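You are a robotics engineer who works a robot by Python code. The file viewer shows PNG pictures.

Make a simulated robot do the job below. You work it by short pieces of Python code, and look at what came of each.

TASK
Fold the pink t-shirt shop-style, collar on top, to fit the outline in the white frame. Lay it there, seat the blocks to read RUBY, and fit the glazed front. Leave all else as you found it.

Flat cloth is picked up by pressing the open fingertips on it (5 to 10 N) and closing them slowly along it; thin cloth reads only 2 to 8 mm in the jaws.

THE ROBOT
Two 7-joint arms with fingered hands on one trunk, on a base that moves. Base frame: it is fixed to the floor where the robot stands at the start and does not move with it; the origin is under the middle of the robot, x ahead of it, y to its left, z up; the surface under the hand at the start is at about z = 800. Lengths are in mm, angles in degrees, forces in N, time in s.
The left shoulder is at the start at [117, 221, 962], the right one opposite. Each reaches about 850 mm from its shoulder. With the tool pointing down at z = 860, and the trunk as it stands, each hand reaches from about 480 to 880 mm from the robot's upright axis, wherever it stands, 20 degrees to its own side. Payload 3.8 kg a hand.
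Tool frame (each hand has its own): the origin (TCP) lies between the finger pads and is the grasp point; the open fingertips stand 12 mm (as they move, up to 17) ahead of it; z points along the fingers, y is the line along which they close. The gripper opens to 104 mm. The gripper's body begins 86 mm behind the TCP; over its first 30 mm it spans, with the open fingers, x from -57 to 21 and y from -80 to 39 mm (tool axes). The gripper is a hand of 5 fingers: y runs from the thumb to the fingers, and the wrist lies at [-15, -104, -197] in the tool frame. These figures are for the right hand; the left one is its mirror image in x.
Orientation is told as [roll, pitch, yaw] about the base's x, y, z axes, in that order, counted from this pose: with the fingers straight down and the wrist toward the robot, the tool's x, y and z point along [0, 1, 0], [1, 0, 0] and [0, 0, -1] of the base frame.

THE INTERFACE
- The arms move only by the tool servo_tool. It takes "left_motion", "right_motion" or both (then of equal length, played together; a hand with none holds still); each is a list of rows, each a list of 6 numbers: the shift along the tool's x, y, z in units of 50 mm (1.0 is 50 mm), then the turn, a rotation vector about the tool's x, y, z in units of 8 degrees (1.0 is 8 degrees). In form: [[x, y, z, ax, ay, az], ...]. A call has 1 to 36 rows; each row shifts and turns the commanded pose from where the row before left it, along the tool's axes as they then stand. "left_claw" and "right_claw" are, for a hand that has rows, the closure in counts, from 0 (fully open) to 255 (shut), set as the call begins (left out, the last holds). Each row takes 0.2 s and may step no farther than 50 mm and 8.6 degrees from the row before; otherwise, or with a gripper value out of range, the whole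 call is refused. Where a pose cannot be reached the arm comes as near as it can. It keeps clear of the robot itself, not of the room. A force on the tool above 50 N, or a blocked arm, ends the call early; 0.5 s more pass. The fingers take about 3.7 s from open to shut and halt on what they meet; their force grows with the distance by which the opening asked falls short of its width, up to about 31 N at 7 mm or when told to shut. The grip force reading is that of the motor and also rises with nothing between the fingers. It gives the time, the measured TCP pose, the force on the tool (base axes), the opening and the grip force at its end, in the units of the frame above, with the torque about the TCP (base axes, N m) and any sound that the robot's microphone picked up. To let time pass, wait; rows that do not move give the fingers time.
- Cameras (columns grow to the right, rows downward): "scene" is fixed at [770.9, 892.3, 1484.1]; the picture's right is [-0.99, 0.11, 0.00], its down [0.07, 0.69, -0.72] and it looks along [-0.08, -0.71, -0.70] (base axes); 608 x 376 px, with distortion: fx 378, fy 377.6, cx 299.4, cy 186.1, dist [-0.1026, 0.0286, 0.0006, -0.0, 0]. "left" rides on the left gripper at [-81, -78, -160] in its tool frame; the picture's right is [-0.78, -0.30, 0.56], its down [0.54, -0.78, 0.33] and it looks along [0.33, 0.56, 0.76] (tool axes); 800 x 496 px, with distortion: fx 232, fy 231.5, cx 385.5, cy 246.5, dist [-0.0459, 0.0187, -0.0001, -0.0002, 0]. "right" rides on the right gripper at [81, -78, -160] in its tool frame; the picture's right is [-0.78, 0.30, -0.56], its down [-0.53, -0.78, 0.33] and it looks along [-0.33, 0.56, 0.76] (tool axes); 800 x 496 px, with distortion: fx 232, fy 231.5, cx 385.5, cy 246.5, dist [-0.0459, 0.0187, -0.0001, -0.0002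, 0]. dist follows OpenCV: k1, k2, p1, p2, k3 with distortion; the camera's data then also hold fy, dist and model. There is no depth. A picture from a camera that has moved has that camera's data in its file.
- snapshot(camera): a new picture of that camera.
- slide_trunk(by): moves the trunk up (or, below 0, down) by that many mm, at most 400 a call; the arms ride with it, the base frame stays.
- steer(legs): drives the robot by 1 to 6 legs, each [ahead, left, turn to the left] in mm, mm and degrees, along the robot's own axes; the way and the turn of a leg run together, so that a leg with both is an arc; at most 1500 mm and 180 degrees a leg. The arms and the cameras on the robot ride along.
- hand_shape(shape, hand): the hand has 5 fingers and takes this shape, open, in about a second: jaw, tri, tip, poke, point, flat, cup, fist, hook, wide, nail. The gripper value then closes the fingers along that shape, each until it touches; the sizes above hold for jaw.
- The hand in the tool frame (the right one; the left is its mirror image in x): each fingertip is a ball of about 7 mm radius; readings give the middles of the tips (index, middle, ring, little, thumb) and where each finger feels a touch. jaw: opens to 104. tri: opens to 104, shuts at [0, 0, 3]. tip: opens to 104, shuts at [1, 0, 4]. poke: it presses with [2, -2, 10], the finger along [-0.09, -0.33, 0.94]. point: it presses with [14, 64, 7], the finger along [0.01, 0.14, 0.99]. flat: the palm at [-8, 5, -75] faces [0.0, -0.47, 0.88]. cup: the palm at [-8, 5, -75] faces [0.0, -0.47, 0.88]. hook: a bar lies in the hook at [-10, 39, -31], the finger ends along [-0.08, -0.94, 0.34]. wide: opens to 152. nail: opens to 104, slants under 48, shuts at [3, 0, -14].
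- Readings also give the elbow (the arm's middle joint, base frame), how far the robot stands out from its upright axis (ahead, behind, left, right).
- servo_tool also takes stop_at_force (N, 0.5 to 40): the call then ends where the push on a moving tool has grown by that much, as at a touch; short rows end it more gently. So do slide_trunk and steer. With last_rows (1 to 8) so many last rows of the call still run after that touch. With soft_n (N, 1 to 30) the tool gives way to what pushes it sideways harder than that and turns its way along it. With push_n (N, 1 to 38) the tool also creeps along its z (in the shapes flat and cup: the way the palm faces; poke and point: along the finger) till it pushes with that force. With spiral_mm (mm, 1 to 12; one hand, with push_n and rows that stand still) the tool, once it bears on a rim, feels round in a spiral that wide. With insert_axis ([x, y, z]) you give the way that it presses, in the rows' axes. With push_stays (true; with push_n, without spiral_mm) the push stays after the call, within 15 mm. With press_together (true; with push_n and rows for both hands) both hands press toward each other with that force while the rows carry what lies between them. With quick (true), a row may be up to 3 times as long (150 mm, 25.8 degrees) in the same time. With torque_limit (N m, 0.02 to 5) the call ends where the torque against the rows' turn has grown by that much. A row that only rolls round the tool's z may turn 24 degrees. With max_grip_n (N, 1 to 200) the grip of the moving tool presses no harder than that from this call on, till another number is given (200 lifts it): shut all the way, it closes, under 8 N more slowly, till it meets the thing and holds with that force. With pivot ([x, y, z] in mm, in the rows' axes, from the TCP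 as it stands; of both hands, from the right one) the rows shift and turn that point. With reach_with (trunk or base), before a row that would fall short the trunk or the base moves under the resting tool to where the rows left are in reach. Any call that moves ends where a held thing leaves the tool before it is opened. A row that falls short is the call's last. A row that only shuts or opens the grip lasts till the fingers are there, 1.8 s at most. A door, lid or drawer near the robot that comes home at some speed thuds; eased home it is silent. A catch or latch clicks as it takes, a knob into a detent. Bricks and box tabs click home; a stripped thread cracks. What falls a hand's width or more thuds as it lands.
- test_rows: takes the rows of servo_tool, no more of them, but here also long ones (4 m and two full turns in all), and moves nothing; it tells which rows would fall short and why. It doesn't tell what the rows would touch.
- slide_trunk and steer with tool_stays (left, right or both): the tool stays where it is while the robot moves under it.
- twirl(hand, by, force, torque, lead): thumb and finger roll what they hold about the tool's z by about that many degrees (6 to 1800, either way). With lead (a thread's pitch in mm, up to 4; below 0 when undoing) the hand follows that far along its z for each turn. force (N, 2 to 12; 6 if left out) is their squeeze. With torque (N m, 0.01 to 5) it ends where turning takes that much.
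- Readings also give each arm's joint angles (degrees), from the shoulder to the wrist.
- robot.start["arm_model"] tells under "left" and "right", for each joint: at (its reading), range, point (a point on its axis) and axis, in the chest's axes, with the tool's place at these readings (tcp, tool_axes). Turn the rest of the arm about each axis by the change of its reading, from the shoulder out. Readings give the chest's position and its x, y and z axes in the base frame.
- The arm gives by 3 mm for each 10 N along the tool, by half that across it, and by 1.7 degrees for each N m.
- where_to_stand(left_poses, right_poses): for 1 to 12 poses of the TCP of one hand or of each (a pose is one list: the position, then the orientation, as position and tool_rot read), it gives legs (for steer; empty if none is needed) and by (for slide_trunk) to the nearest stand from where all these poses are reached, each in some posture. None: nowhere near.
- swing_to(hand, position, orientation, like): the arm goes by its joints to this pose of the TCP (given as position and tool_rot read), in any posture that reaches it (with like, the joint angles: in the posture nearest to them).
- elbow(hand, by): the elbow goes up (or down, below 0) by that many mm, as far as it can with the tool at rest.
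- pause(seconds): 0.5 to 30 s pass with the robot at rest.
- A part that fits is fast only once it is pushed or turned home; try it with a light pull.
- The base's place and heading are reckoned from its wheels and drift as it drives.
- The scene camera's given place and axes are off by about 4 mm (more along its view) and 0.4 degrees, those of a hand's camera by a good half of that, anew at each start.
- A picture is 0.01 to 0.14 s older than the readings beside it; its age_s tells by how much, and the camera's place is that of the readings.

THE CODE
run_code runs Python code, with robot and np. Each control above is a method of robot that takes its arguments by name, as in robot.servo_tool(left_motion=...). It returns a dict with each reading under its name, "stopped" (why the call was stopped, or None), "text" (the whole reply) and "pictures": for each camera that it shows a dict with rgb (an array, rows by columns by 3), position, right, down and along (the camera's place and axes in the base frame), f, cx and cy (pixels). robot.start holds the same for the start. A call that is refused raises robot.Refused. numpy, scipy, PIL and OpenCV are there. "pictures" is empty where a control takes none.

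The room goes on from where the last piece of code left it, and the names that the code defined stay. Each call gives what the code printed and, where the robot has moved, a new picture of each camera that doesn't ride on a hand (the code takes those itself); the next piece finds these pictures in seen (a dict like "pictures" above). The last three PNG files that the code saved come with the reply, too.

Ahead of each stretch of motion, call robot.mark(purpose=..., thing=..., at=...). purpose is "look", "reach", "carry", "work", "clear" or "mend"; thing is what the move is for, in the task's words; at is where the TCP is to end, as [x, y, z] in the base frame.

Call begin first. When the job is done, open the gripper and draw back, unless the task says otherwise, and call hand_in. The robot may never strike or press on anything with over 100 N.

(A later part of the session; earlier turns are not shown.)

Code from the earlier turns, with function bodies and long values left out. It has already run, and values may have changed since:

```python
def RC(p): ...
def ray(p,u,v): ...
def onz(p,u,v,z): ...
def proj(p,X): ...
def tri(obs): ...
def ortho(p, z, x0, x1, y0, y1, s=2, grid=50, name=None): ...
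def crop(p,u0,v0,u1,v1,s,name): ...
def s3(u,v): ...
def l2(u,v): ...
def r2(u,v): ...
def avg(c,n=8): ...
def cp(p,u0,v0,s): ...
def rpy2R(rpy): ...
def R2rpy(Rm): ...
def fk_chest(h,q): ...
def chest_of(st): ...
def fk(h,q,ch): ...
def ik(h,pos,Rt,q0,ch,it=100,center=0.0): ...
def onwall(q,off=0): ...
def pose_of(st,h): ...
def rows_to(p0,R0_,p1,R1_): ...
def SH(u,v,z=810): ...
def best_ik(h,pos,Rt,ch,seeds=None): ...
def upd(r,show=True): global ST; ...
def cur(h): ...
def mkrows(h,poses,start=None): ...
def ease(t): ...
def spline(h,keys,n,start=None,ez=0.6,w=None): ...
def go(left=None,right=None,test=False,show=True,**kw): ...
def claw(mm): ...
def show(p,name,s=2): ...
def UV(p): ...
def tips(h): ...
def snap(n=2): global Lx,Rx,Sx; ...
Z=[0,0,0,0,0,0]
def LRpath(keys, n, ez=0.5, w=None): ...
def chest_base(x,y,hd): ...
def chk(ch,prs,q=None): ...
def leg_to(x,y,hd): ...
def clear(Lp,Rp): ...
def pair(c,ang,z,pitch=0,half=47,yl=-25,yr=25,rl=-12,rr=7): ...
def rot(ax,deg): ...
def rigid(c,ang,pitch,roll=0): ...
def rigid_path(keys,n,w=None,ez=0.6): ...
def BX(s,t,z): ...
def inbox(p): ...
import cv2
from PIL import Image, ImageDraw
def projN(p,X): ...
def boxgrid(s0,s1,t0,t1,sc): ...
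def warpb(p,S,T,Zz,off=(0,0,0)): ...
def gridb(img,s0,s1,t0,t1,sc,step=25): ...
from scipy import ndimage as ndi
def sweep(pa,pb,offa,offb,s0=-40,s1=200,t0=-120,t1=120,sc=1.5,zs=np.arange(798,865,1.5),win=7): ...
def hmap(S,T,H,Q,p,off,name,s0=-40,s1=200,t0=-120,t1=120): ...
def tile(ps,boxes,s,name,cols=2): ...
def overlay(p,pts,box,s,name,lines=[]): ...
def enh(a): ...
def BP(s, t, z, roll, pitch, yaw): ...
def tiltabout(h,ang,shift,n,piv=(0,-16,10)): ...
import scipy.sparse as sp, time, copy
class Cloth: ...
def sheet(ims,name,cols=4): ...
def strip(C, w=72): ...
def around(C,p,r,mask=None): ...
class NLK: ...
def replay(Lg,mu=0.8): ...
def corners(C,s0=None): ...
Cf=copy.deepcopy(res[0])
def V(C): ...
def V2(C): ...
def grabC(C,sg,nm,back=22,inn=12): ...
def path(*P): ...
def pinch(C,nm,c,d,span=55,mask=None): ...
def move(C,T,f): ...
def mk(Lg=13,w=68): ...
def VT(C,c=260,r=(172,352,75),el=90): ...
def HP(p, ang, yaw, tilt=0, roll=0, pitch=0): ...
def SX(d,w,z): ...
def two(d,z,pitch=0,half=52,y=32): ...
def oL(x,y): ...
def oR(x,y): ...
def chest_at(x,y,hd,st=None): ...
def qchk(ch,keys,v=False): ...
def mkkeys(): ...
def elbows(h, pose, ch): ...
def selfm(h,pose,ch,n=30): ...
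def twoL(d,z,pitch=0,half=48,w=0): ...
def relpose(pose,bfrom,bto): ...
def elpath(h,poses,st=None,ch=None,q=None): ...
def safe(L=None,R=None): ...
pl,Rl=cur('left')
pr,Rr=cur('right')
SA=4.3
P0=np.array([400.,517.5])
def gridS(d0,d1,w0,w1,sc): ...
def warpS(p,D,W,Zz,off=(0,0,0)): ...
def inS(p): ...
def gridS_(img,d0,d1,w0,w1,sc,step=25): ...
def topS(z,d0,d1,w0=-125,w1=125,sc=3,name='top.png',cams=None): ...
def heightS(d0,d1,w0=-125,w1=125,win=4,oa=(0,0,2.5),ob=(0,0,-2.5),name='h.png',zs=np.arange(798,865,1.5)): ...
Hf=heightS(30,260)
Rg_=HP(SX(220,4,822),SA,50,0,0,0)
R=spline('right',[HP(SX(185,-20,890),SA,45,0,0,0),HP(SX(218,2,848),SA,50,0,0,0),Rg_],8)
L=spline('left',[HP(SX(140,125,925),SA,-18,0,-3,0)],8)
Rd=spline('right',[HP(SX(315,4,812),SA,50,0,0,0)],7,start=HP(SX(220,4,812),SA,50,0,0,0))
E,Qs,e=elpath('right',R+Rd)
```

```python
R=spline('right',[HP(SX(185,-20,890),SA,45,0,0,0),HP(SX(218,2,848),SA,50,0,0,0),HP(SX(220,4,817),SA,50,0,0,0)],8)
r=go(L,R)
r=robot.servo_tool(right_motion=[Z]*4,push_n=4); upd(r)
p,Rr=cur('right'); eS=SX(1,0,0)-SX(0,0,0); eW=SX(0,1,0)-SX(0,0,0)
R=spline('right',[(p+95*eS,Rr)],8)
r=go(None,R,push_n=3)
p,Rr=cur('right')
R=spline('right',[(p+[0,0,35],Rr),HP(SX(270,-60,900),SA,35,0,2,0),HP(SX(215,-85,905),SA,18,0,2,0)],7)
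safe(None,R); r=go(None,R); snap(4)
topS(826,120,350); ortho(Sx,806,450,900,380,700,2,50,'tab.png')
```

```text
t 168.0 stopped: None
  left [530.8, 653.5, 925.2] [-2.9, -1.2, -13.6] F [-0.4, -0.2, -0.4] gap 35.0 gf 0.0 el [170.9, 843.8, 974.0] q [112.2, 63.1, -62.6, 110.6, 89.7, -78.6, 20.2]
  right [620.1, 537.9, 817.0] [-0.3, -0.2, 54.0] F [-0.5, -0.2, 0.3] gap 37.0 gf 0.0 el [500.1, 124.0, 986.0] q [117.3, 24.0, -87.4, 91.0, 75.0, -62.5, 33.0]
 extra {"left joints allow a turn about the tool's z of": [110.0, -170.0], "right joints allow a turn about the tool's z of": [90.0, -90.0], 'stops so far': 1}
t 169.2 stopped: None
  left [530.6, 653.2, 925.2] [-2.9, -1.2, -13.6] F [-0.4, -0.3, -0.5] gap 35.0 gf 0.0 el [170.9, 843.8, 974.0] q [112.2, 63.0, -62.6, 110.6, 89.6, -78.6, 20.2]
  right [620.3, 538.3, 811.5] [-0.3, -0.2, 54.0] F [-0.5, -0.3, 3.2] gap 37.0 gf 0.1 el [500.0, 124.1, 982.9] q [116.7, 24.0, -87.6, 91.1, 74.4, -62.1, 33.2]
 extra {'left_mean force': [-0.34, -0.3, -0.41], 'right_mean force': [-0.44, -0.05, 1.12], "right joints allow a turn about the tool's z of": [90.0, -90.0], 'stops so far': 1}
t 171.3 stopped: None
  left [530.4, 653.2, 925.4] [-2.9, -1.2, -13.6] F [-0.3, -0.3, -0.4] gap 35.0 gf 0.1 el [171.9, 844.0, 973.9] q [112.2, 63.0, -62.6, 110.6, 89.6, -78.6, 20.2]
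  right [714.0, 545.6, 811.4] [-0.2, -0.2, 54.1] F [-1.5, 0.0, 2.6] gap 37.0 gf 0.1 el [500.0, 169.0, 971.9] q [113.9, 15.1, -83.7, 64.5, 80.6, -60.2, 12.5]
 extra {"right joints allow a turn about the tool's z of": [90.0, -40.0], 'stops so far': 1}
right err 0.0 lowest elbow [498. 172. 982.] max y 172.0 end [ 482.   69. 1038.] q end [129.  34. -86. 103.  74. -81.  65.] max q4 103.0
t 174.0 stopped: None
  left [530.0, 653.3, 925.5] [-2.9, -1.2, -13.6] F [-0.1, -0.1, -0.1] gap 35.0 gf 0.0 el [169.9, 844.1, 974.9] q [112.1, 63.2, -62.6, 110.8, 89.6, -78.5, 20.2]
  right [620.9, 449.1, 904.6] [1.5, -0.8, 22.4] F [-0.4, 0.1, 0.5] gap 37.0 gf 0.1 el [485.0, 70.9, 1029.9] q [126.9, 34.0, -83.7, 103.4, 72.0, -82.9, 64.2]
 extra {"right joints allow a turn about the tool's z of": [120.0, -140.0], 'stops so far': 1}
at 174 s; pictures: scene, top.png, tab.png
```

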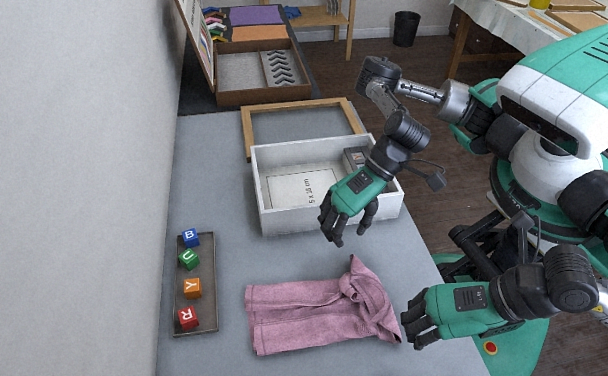

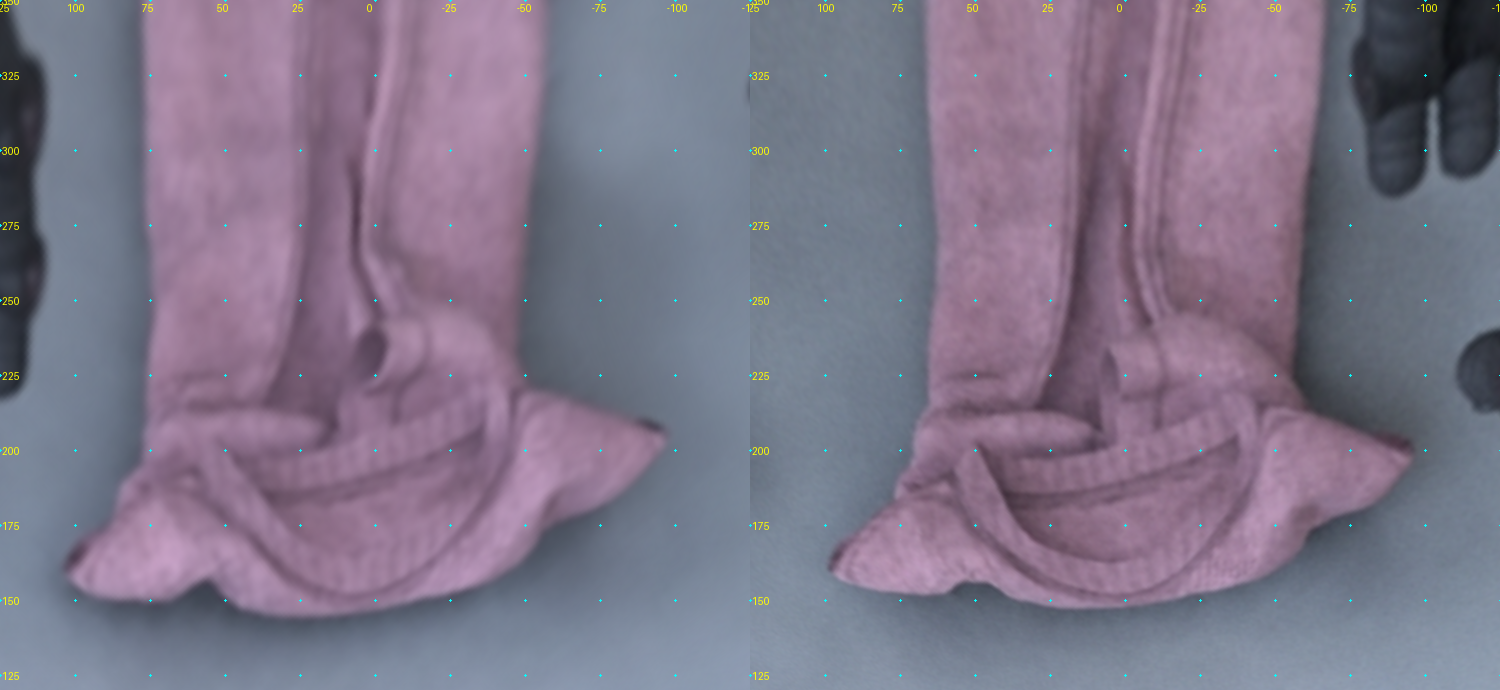

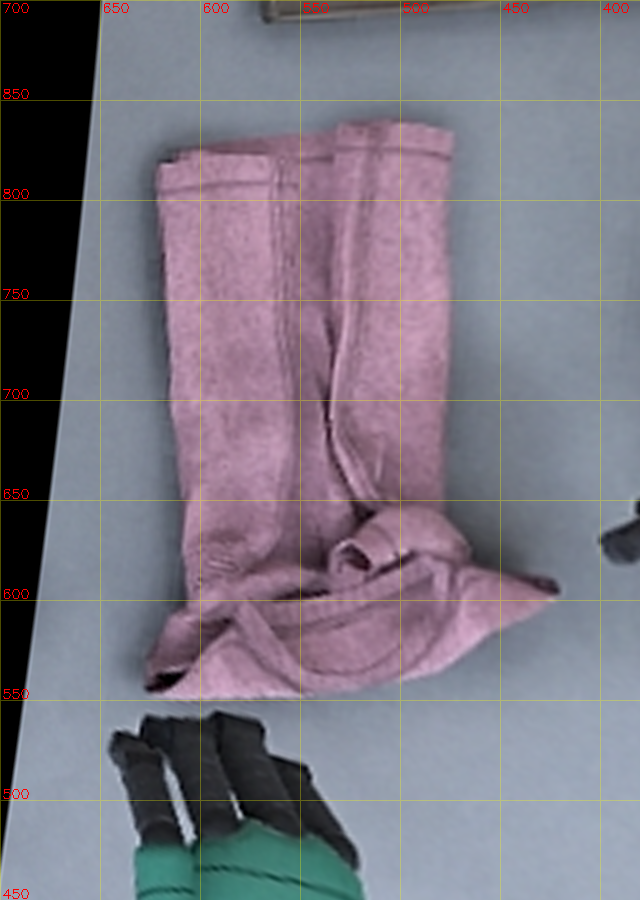

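```python
def obsS(p,px,py,z,d1,w1,sc=3):
    X=SX(d1-py/sc,w1-px/sc,z); u,v=projN(p,X); return (p,float(u),float(v))
def obsO(p,px,py,z,x1,y1,sc=2):
    u,v=projN(p,np.array([x1-py/sc,y1-px/sc,z])); return (p,float(u),float(v))
for nm,a,b,c in (('Ltip',(67,570),(830-750,568),(146,688)),('Rtip',(665,437),(1412-750,452),(558,592)),('Lneck',(205,440),(970-750,446),(238,604)),('Rneck',(497,388),(1235-750,392),(440,560))):
    X,res=tri([obsS(Lx,*a,826,350,125),obsS(Rx,*b,826,350,125)]); X3,res3=tri([obsS(Lx,*a,826,350,125),obsS(Rx,*b,826,350,125),obsO(Sx,*c,806,900,700)])
    print(nm,inS(X),res,inS(X3),res3)
tile([Lx,Rx],[(430,60,680,330),(130,270,380,490)][:1]+[(60,226,310,496)],3,'p0.png'); crop(Sx,320,245,415,355,10,'Sc.png')
```

```text
Traceback (most recent call last):
  File "code96", line 6, in <module>
    X,res=tri([obsS(Lx,*a,826,350,125),obsS(Rx,*b,826,350,125)]); X3,res3=tri([obsS(Lx,*a,826,350,125),obsS(Rx,*b,826,350,125),obsO(Sx,*c,806,900,700)])
          ~~~^^^^^^^^^^^^^^^^^^^^^^^^^^^^^^^^^^^^^^^^^^^^^^^^^^^
  File "code2", line 20, in tri
    d=ray(p,u,v);o=np.array(p['position'],float);M=np.eye(3)-np.outer(d,d);A+=M;b+=M@o;L.append((M,o))
  File "code2", line 5, in ray
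    n=cv2.undistortPointsIter(np.array([[[u,v]]],float),K(p),np.array(p['dist'],float),None,None,(3,100,1e-9))[0,0]
                                                        ~^^^
TypeError: 'list' object is not callable
at 174 s; pictures: none, as the robot has not moved
```

```python
def K(p): return np.array([[p['f'],0,p['cx']],[0,p['fy'],p['cy']],[0,0,1.]])
for nm,a,b,c in (('Ltip',(67,570),(830-750,568),(146,688)),('Rtip',(665,437),(1412-750,452),(558,592)),('Lneck',(205,440),(970-750,446),(238,604)),('Rneck',(497,388),(1235-750,392),(440,560))):
    X,res=tri([obsS(Lx,*a,826,350,125),obsS(Rx,*b,826,350,125)]); X3,res3=tri([obsS(Lx,*a,826,350,125),obsS(Rx,*b,826,350,125),obsO(Sx,*c,806,900,700)])
    print(nm,inS(X),res,inS(X3),res3)
tile([Lx,Rx],[(430,110,680,380),(60,226,310,496)],3,'p0.png'); crop(Sx,320,245,415,355,10,'Sc.png')
```

```text
Ltip [162.7 102.9 818.7] [0.7, 0.7] [164.8 102.8 815.9] [0.7, 2.5, 2.9]
Rtip [198.9 -93.3 832.1] [1.8, 1.8] [201.7 -96.  827.3] [1.7, 2.7, 1.4]
Lneck [205.5  55.2 819.4] [1.9, 1.9] [205.7  54.9 819.4] [1.9, 2.0, 0.7]
Rneck [215.5 -36.9 834. ] [0.3, 0.3] [220.5 -39.3 827.1] [1.0, 3.0, 2.7]
at 174 s; pictures: p0.png, Sc.png
```

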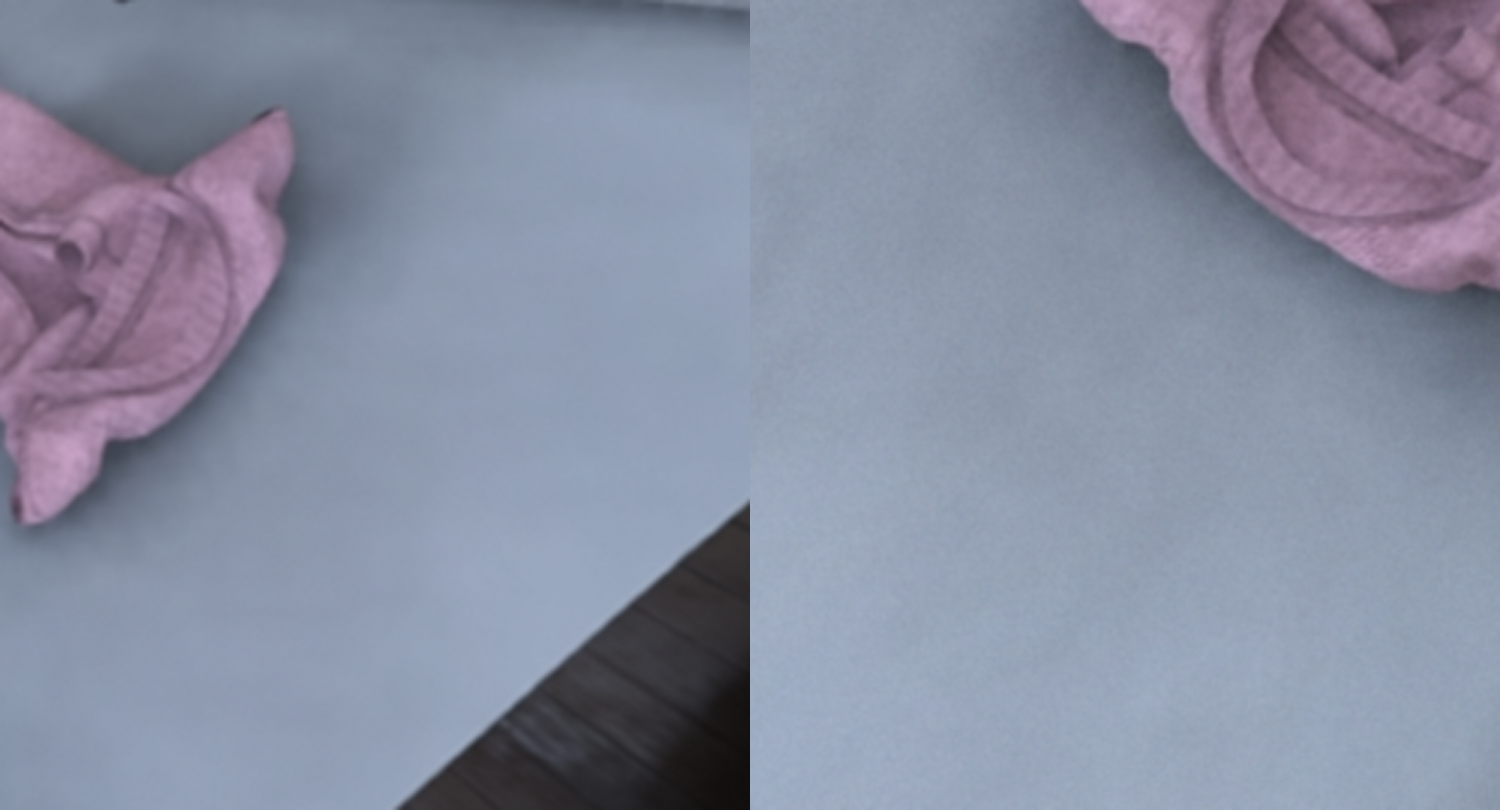

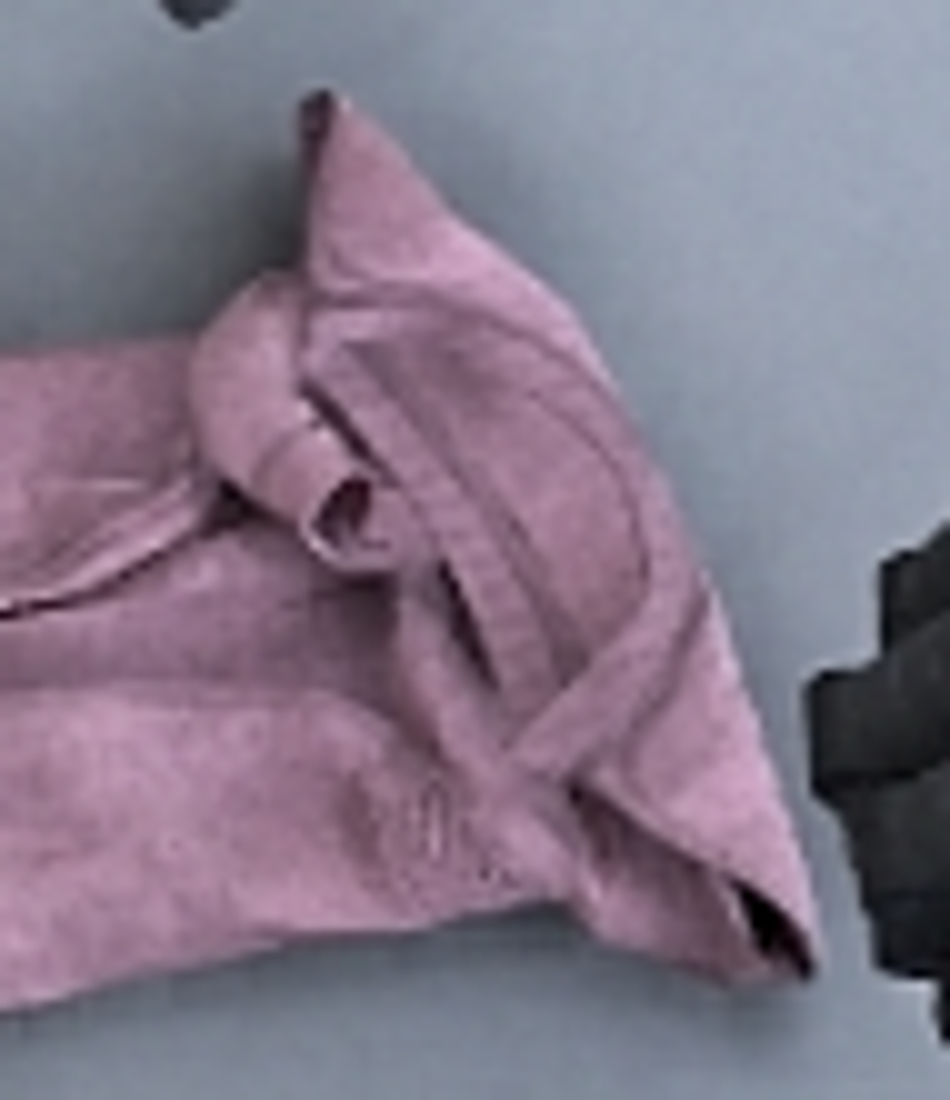

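```python
robot.mark(purpose='mend',thing='pink t-shirt',at=SX(167,89,817).round().tolist())
Lg_=HP(SX(168,90,818),SA,-8,0,-2,0); Rg_=HP(SX(199,-80,823),SA,18,0,2,0)
L=spline('left',[(Lg_[0]+[-3,4,40],Lg_[1]),Lg_],7); R=spline('right',[(Rg_[0]+[2,0,38],Rg_[1]),Rg_],7)
safe(L,R)
assert min(clear(L,R))>=42
r=go(L,R); snap(2); A1=(Lx,Rx)
tile([Lx,Rx],[(300,150,620,420),(180,150,500,420)],2.5,'p0.png')
```

```text
left err 0.0 lowest elbow [195. 835. 942.] max y 843.0 end [195. 835. 942.] q end [103.  58. -70. 116.  69. -72.  39.] max q4 116.0
right err 0.0 lowest elbow [491.  65. 991.] max y 70.0 end [491.  65. 991.] q end [119.  36. -87. 111.  62. -79.  72.] max q4 111.0
hands 62
t 176.6 stopped: None
  left [560.4, 620.1, 817.8] [-1.8, 0.0, -4.0] F [-0.5, -0.2, 0.6] gap 35.0 gf 0.1 el [195.0, 835.8, 945.8] q [104.1, 58.3, -71.6, 115.4, 70.0, -71.4, 38.6]
  right [605.0, 452.0, 823.0] [2.2, -0.6, 22.3] F [-0.5, 0.2, 0.4] gap 37.0 gf 0.1 el [488.9, 62.9, 1000.0] q [121.0, 35.9, -89.7, 110.7, 63.7, -77.4, 72.2]
 extra {"left joints allow a turn about the tool's z of": [180.0, -160.0], "right joints allow a turn about the tool's z of": [140.0, -170.0], 'stops so far': 1}
at 177 s; pictures: scene, p0.png
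```

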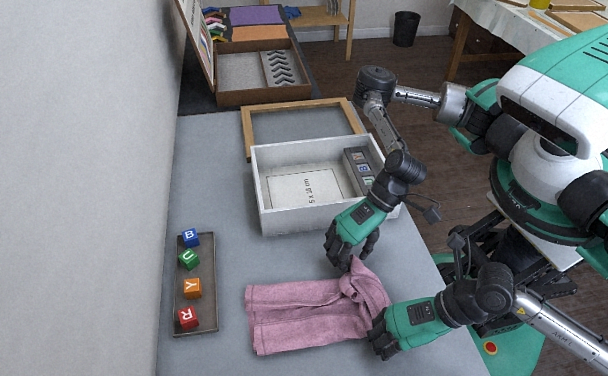

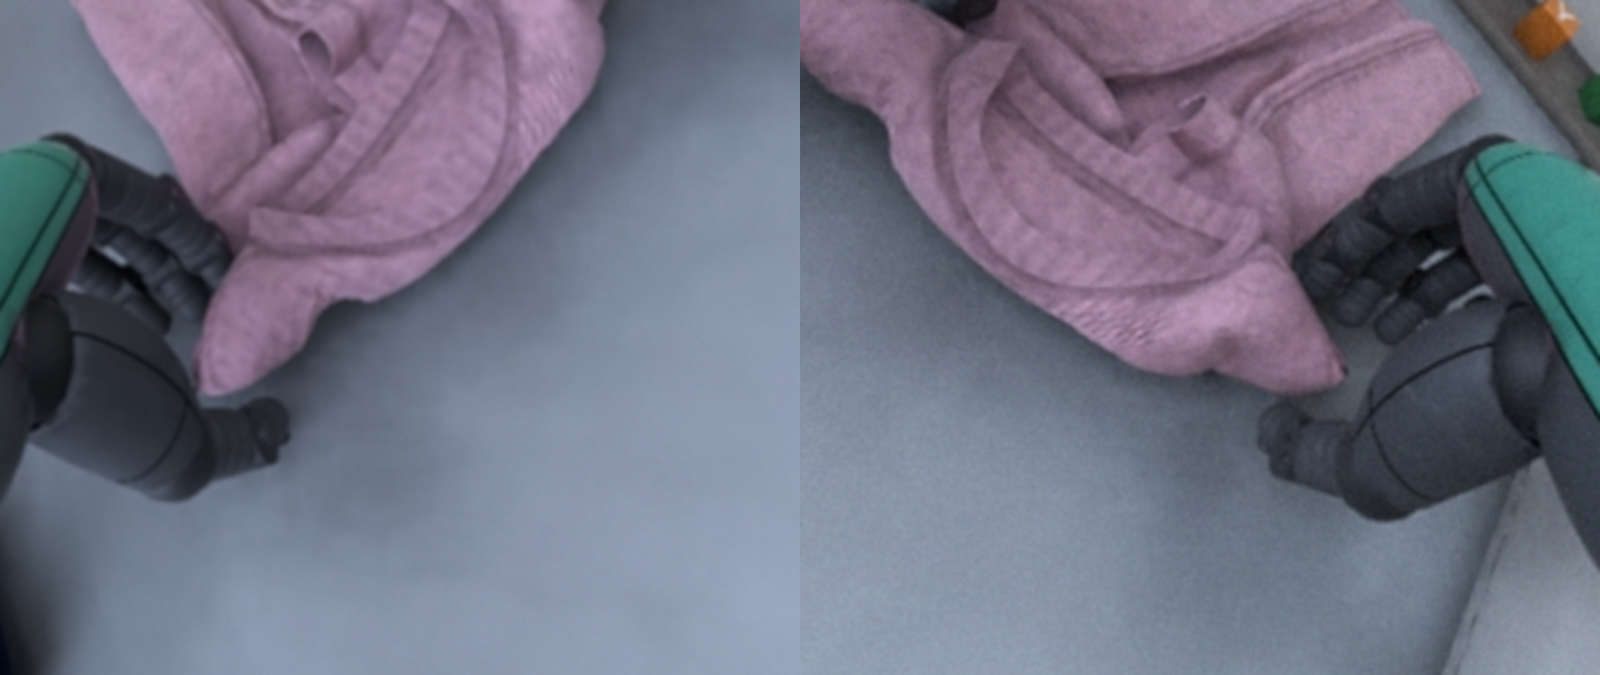

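```python
r=robot.servo_tool(left_motion=[Z]*8,right_motion=[Z]*8,left_claw=255,right_claw=255); upd(r)
print(r['left_fingertips'],r['right_fingertips'])
snap(2); A1=(Lx,Rx)
L=spline('left',[HP(SX(166,90,850),SA,-10,0,-2,-4),HP(SX(160,90,878),SA,-12,0,-2,-12)],5)
R=spline('right',[HP(SX(188,-80,852),SA,18,0,2,-4),HP(SX(164,-80,872),SA,18,0,2,-12)],5)
safe(L,R); r=go(L,R); snap(2)
tile([A1[0],A1[1],Lx,Rx],[(300,120,620,420),(180,120,500,420)]*2,2.3,'p0.png'); crop(Sx,300,235,430,365,8,'Sc.png')
```

```text
t 180.2 stopped: None
  left [560.3, 620.3, 818.3] [-1.8, 0.0, -4.0] F [-0.4, 0.4, 2.0] gap 0.0 gf 31.2 el [195.0, 835.8, 945.8] q [104.2, 58.3, -71.6, 115.3, 70.1, -71.5, 38.5]
  right [604.6, 452.2, 823.4] [2.2, -0.6, 22.4] F [-0.5, 0.3, 0.5] gap 0.0 gf 31.6 el [488.9, 62.9, 1000.0] q [121.0, 35.9, -89.6, 110.7, 63.8, -77.5, 72.2]
 extra {'left_mean force': [-0.37, 0.19, 1.38], 'right_mean force': [-0.58, 0.27, 0.47], "left joints allow a turn about the tool's z of": [180.0, -160.0], "right joints allow a turn about the tool's z of": [140.0, -170.0], 'stops so far': 1}
[[-7.3, 5.0, 4.4], [6.8, 2.8, 4.9], [27.9, -0.3, 0.2], [41.8, 1.1, -12.7], [-1.3, -7.6, 3.7]] [[6.7, 2.9, 3.8], [-10.4, 2.2, 4.8], [-28.4, 0.2, 0.6], [-41.7, 1.6, -11.8], [0.3, -8.3, 2.9]]
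left err 0.0 lowest elbow [192. 837. 949.] max y 846.0 end [163. 846. 955.] q end [105.  65. -67. 123.  68. -66.  37.] max q4 123.0
right err 0.0 lowest elbow [ 488.   62. 1006.] max y 62.0 end [ 482.   60. 1033.] q end [129.  36. -91. 123.  57. -84.  82.] max q4 123.0
hands 63
t 183.5 stopped: None
  left [553.3, 618.7, 877.1] [0.4, -12.2, -7.6] F [-0.1, 0.0, -0.5] gap 0.0 gf 30.8 el [164.0, 845.9, 955.0] q [105.1, 64.7, -66.3, 123.6, 67.7, -66.1, 38.0]
  right [569.7, 450.4, 872.1] [-1.9, -11.8, 22.6] F [-0.5, 0.1, 0.3] gap 0.0 gf 30.7 el [485.0, 62.1, 1023.0] q [126.1, 35.8, -88.0, 122.3, 56.4, -85.7, 80.5]
 extra {"left joints allow a turn about the tool's z of": [190.0, -140.0], "right joints allow a turn about the tool's z of": [110.0, -230.0], 'stops so far': 1}
at 184 s; pictures: scene, p0.png, Sc.png
```

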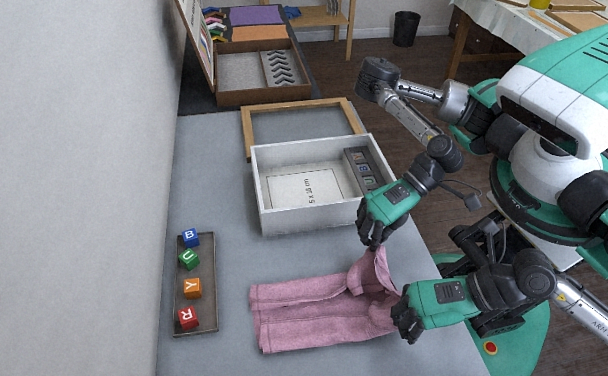

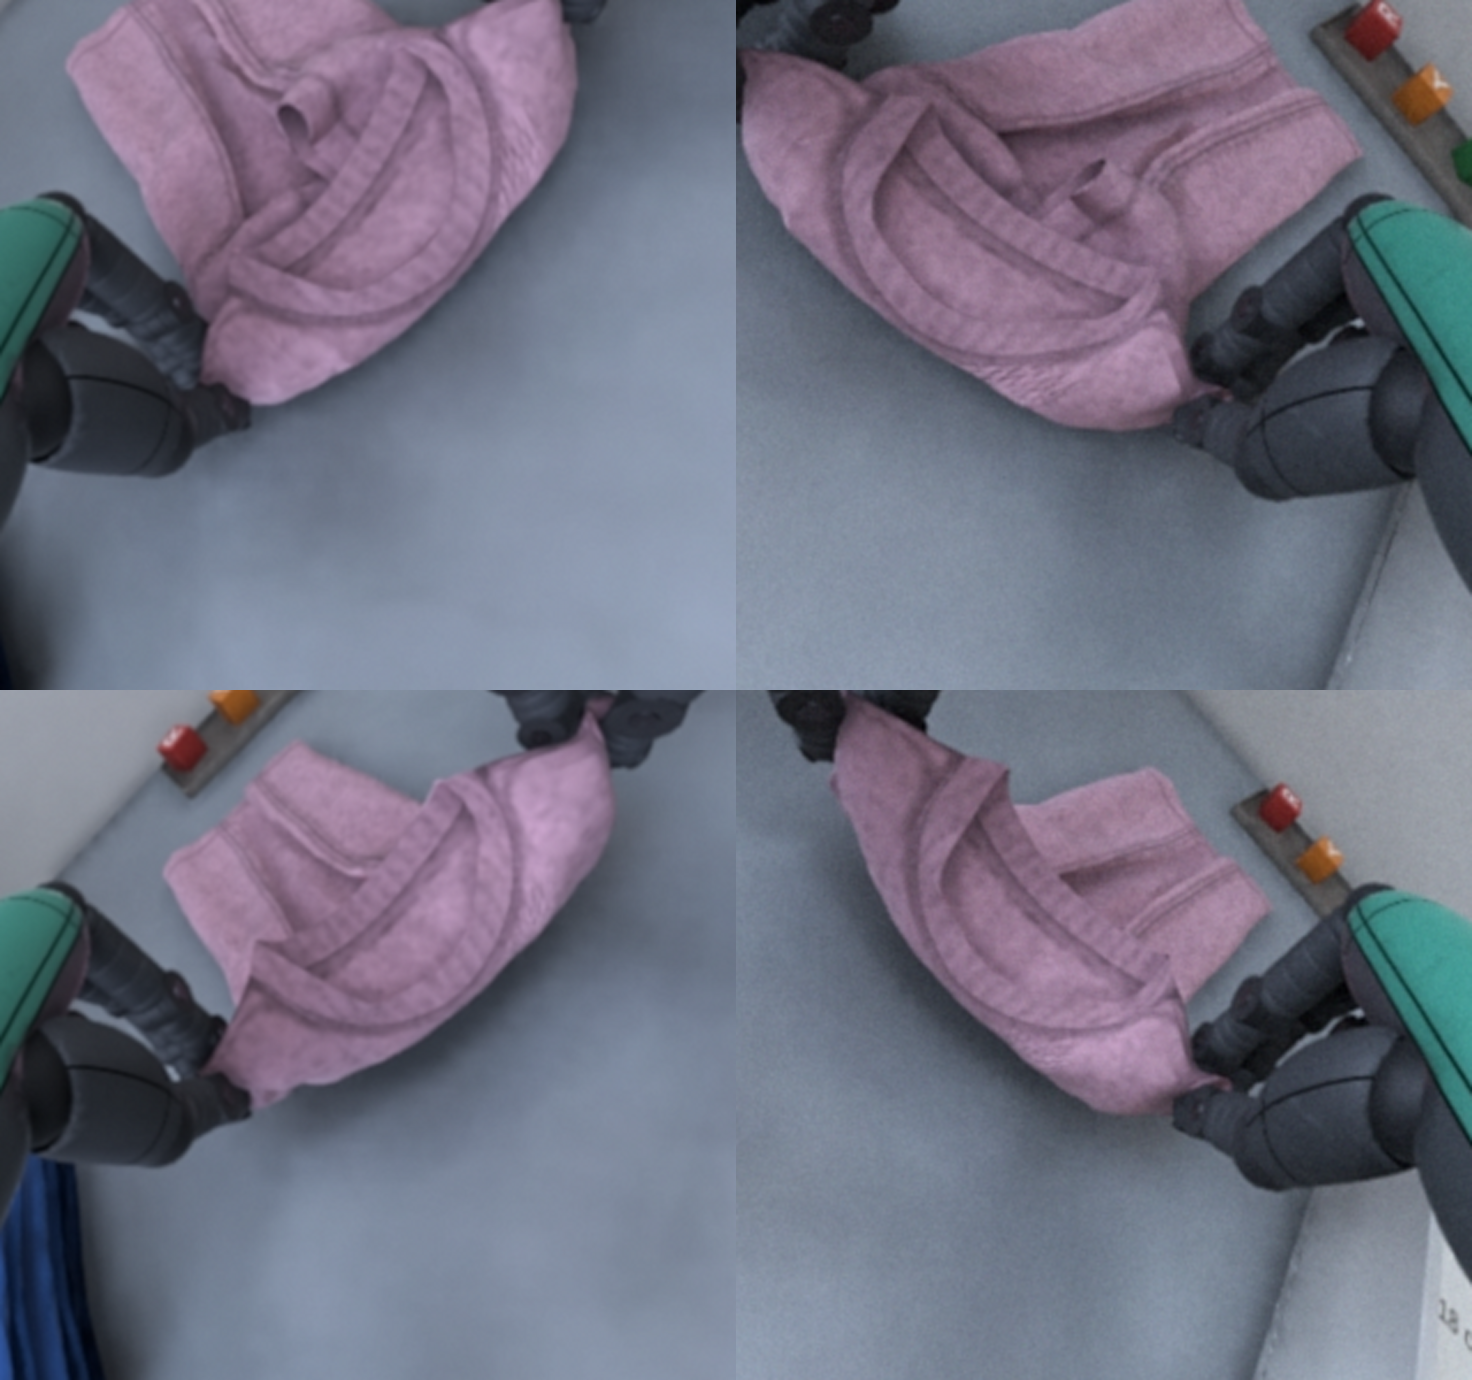

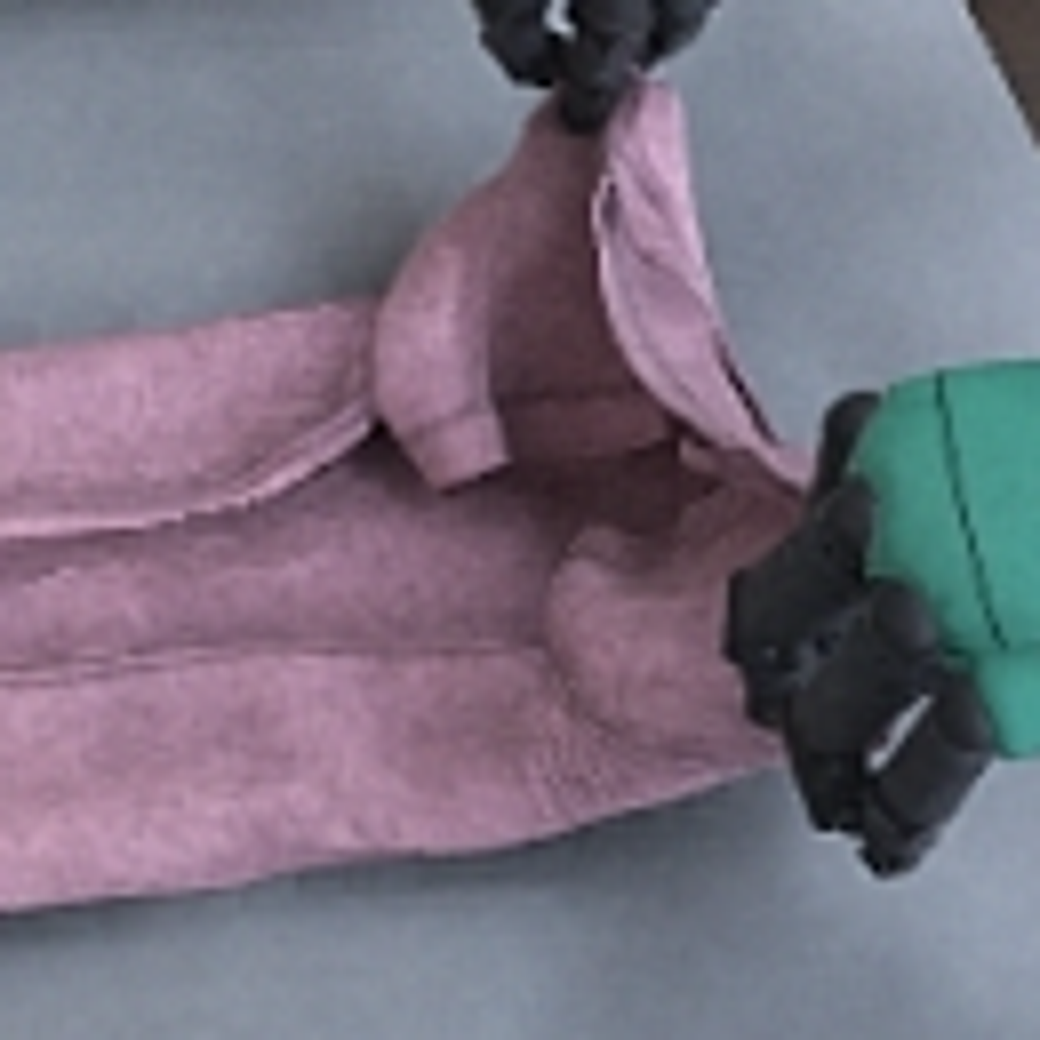

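```python
def build(Lg=11.5,mu=.8,muf=.45):
    C=Cloth(Lg=Lg,mu=mu,muf=muf); C.K=NLK(C,Lg); strip(C,69); C.run(.6)
    C.pin('L',around(C,(180,45),9)); C.pin('R',around(C,(180,-45),9))
    C.run(1.2,L=(180,42,200),R=(180,-42,200)); C.run(.4)
    C.run(1.5,L=lambda u:[180-150*u**1.6,42,200-172*u],R=lambda u:[180-150*u**1.6,-42,200-172*u]); C.pins={}; C.run(.5)
    C.x[:,0]-=C.x[:,0].min()+12
    m=C.m[:,0]>200
    for nm,sg in (('L',1),('R',-1)): C.pin(nm,around(C,(C.x[C.m[:,0]>340,0].mean()-48,sg*50),13,m),.7)
    C.run(.9,L=(30,48,150),R=(30,-48,150)); C.run(1.0,L=(100,48,350),R=(100,-48,350)); C.run(.5)
    C.run(2.0,L=lambda u:[100-350*u**1.2,48,350-328*u],R=lambda u:[100-350*u**1.2,-48,350-328*u]); C.pins={}; C.run(.6)
    C.x[:,0]+=431-C.x[:,0].max(); return C
Cq=build(); print(Cq.ext())
def V(C): return C.view(c=(250,0,0),sc=.95,rect=(80,431,70))
def V2(C): return C.view(-90,45,c=(190,0,30),sc=1.5,rect=(80,431,70))
def V3(C): return C.view(0,70,c=(170,0,20),sc=1.6,rect=(80,431,70))
ims=[V(Cq),V2(Cq)]
C=copy.deepcopy(Cq)
for nm,sg in (('L',1),('R',-1)):
    top=C.m[:,0]>260; p=C.x[np.where(top,sg*C.x[:,1],-1e9).argmax()]; ids=np.where((np.linalg.norm(C.x-p+[0,sg*8,0],axis=1)<15)&top)[0]; C.pin(nm,ids,.7); print(p.round(),C.m[ids].round().tolist())
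C.run(.8,L=(160,86,74),R=(162,-86,74)); C.run(.3); ims+=[V3(C),V2(C)]; Chood=C
sheet(ims,'sim.png')
```

```text
[[110.0, 431.0], [-78.0, 82.0], [2.0, 49.0]]
[151.  82.  20.] [[264.0, 86.0], [276.0, 61.0], [276.0, 86.0], [288.0, 86.0], [288.0, 98.0], [300.0, 61.0], [300.0, 74.0], [300.0, 86.0], [300.0, 98.0], [312.0, 74.0], [312.0, 86.0], [312.0, 98.0]]
[190. -78.  15.] [[264.0, -209.0], [264.0, -196.0], [276.0, -209.0], [276.0, -196.0]]
at 184 s; pictures: sim.png
```

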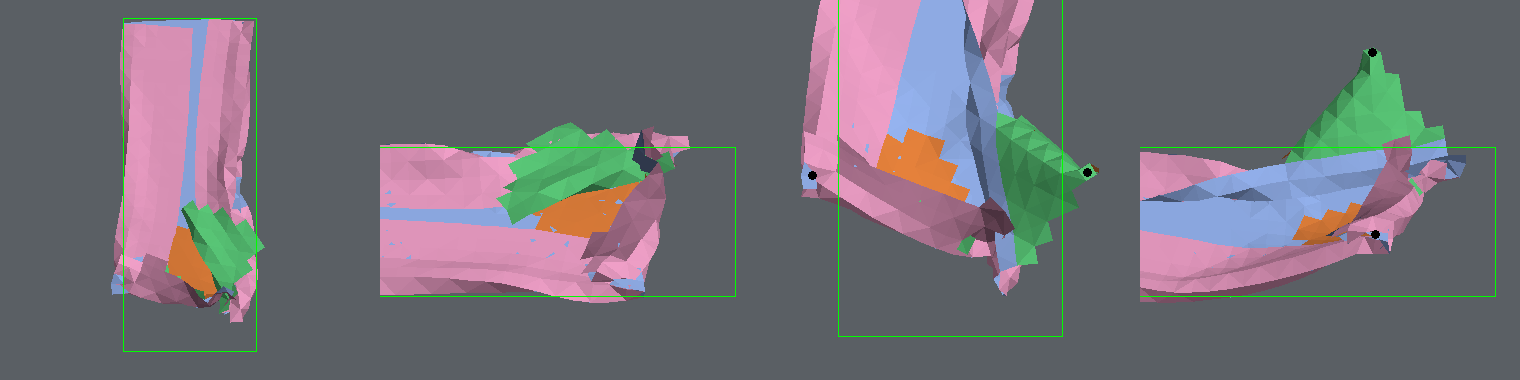

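```python
C=copy.deepcopy(Cf); C.K=NLK(C,12); C.muf=.45; C.x[:,0]+=431-C.x[:,0].max(); C.x[:,1]-=(C.x[:,1].max()+C.x[:,1].min())/2
for nm,sg in (('L',1),('R',-1)):
    ids=np.where((np.abs(C.m[:,0]-306)<8)&(np.abs(C.m[:,1]*sg-110)<14))[0]; C.pin(nm,ids,.6); print(C.pins[nm][2].round(),C.m[ids].round().tolist())
def mv(C,T,**kw):
    tg={}
    for k,(P,Rf) in kw.items():
        p0=C.pins[k][2].copy(); R0_=C.pins[k][3].copy(); f=path(p0,*P) if P else (lambda u,p0=p0:p0)
        tg[k]=(lambda u,f=f,Rf=Rf,R0_=R0_:(f(u),(rot(Rf[0],Rf[1]*u) if Rf else np.eye(3))@R0_))
    return C.run(T,**tg)
mv(C,1.2,L=([(150,92,50),(165,88,74)],([0,1,0],160)),R=([(150,-92,50),(165,-88,74)],([0,1,0],160))); C.run(.3)
Chood=copy.deepcopy(C); ims=[V3(C),V2(C)]
mv(C,.8,L=([(135,90,50),(122,90,22)],([0,1,0],-12)),R=([(135,-90,50),(122,-90,22)],([0,1,0],-12))); C.run(.2); ims+=[V3(C),V2(C)]; Clow=copy.deepcopy(C)
C.pins={}; C.run(.5); ims+=[V3(C)]
C=copy.deepcopy(Clow)
mv(C,1.5,L=([(130,60,78),(130,-12,86),(128,5,50),(122,36,20)],None)); ims+=[V3(C)]; del C.pins['L']; C.run(.3); ims+=[V3(C)]
mv(C,1.5,R=([(130,-60,78),(130,12,86),(128,-5,50),(122,-36,22)],None)); C.pins={}; C.run(.5); ims+=[V3(C)]
sheet(ims,'sim.png')
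```

```text
[124. 106.   7.] [[300.0, 98.0], [300.0, 110.0], [300.0, 123.0], [312.0, 98.0], [312.0, 110.0], [312.0, 123.0]]
[ 126. -105.    6.] [[300.0, -123.0], [300.0, -110.0], [300.0, -98.0], [312.0, -123.0], [312.0, -110.0], [312.0, -98.0]]
at 184 s; pictures: sim.png
```

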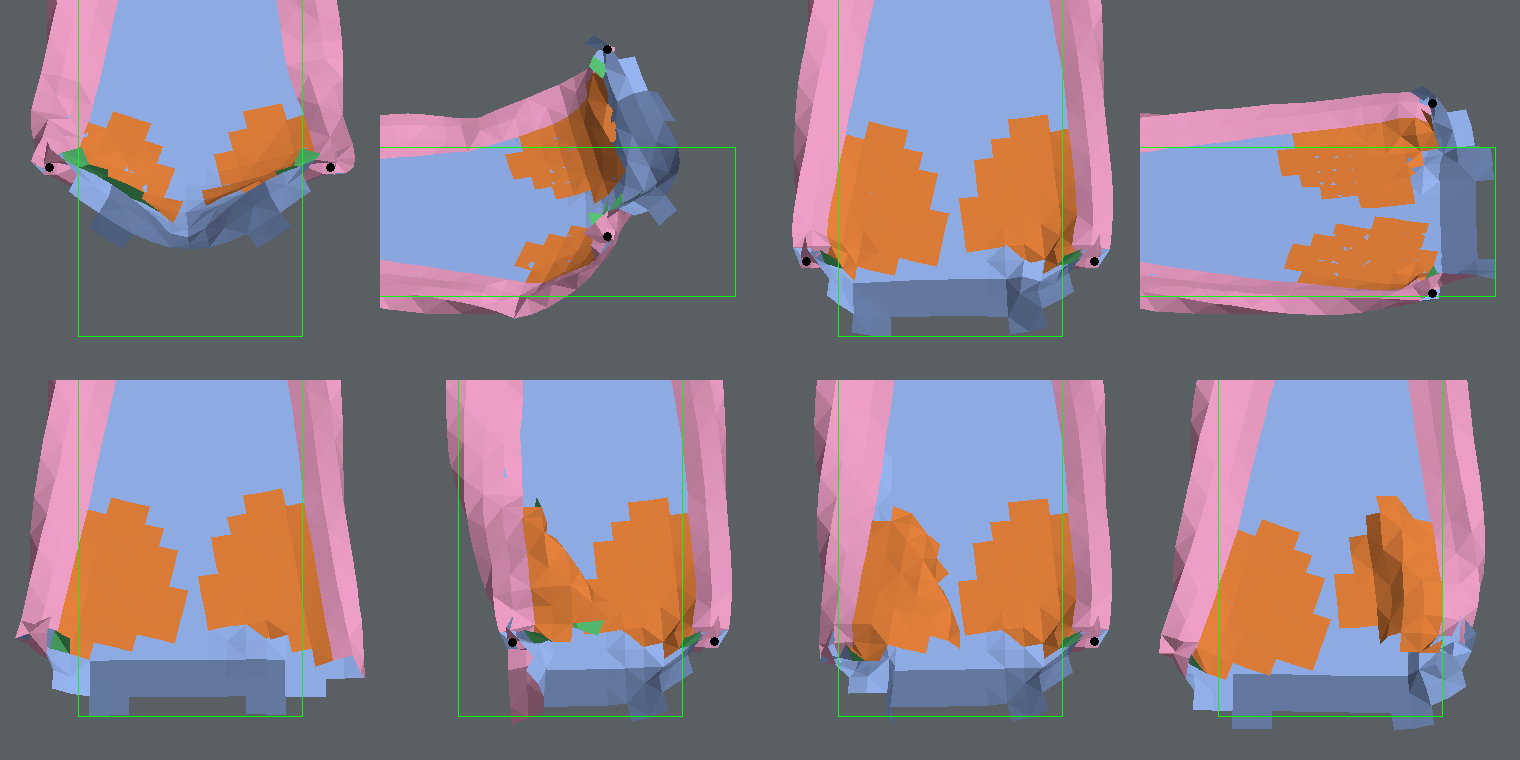

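```python
L=spline('left',[HP(SX(142,98,868),SA,-14,0,-2,-18),HP(SX(120,98,836),SA,-16,0,-2,-15)],8)
R=spline('right',[HP(SX(142,-88,863),SA,18,0,2,-20),HP(SX(120,-88,831),SA,18,0,2,-20)],8)
safe(L,R); r=go(L,R); snap(3)
tile([Lx,Rx],[(300,100,660,420),(140,100,500,420)],2.2,'p0.png'); crop(Sx,300,235,450,365,8,'Sc.png')
```

```text
left err 0.0 lowest elbow [103. 856. 950.] max y 856.0 end [103. 856. 950.] q end [ 98.  77. -68. 134.  64. -55.  36.] max q4 134.0
right err 0.0 lowest elbow [ 484.   60. 1024.] max y 67.0 end [ 486.   67. 1026.] q end [128.  35. -98. 136.  43. -90.  95.] max q4 136.0
hands 68
t 185.7 stopped: None
  left [512.1, 624.2, 836.4] [2.5, -15.0, -12.4] F [-0.1, 0.0, -0.1] gap 0.0 gf 31.2 el [102.1, 855.9, 950.0] q [97.9, 76.9, -67.2, 134.4, 63.6, -55.0, 36.2]
  right [525.6, 438.9, 831.3] [-4.8, -19.6, 23.5] F [-0.9, -0.1, 0.5] gap 0.0 gf 31.1 el [489.0, 67.0, 1011.0] q [123.8, 34.9, -94.9, 135.6, 41.5, -92.6, 92.9]
 extra {"left joints allow a turn about the tool's z of": [210.0, -130.0], "right joints allow a turn about the tool's z of": [80.0, -250.0], 'stops so far': 1}
at 186 s; pictures: scene, p0.png, Sc.png
```

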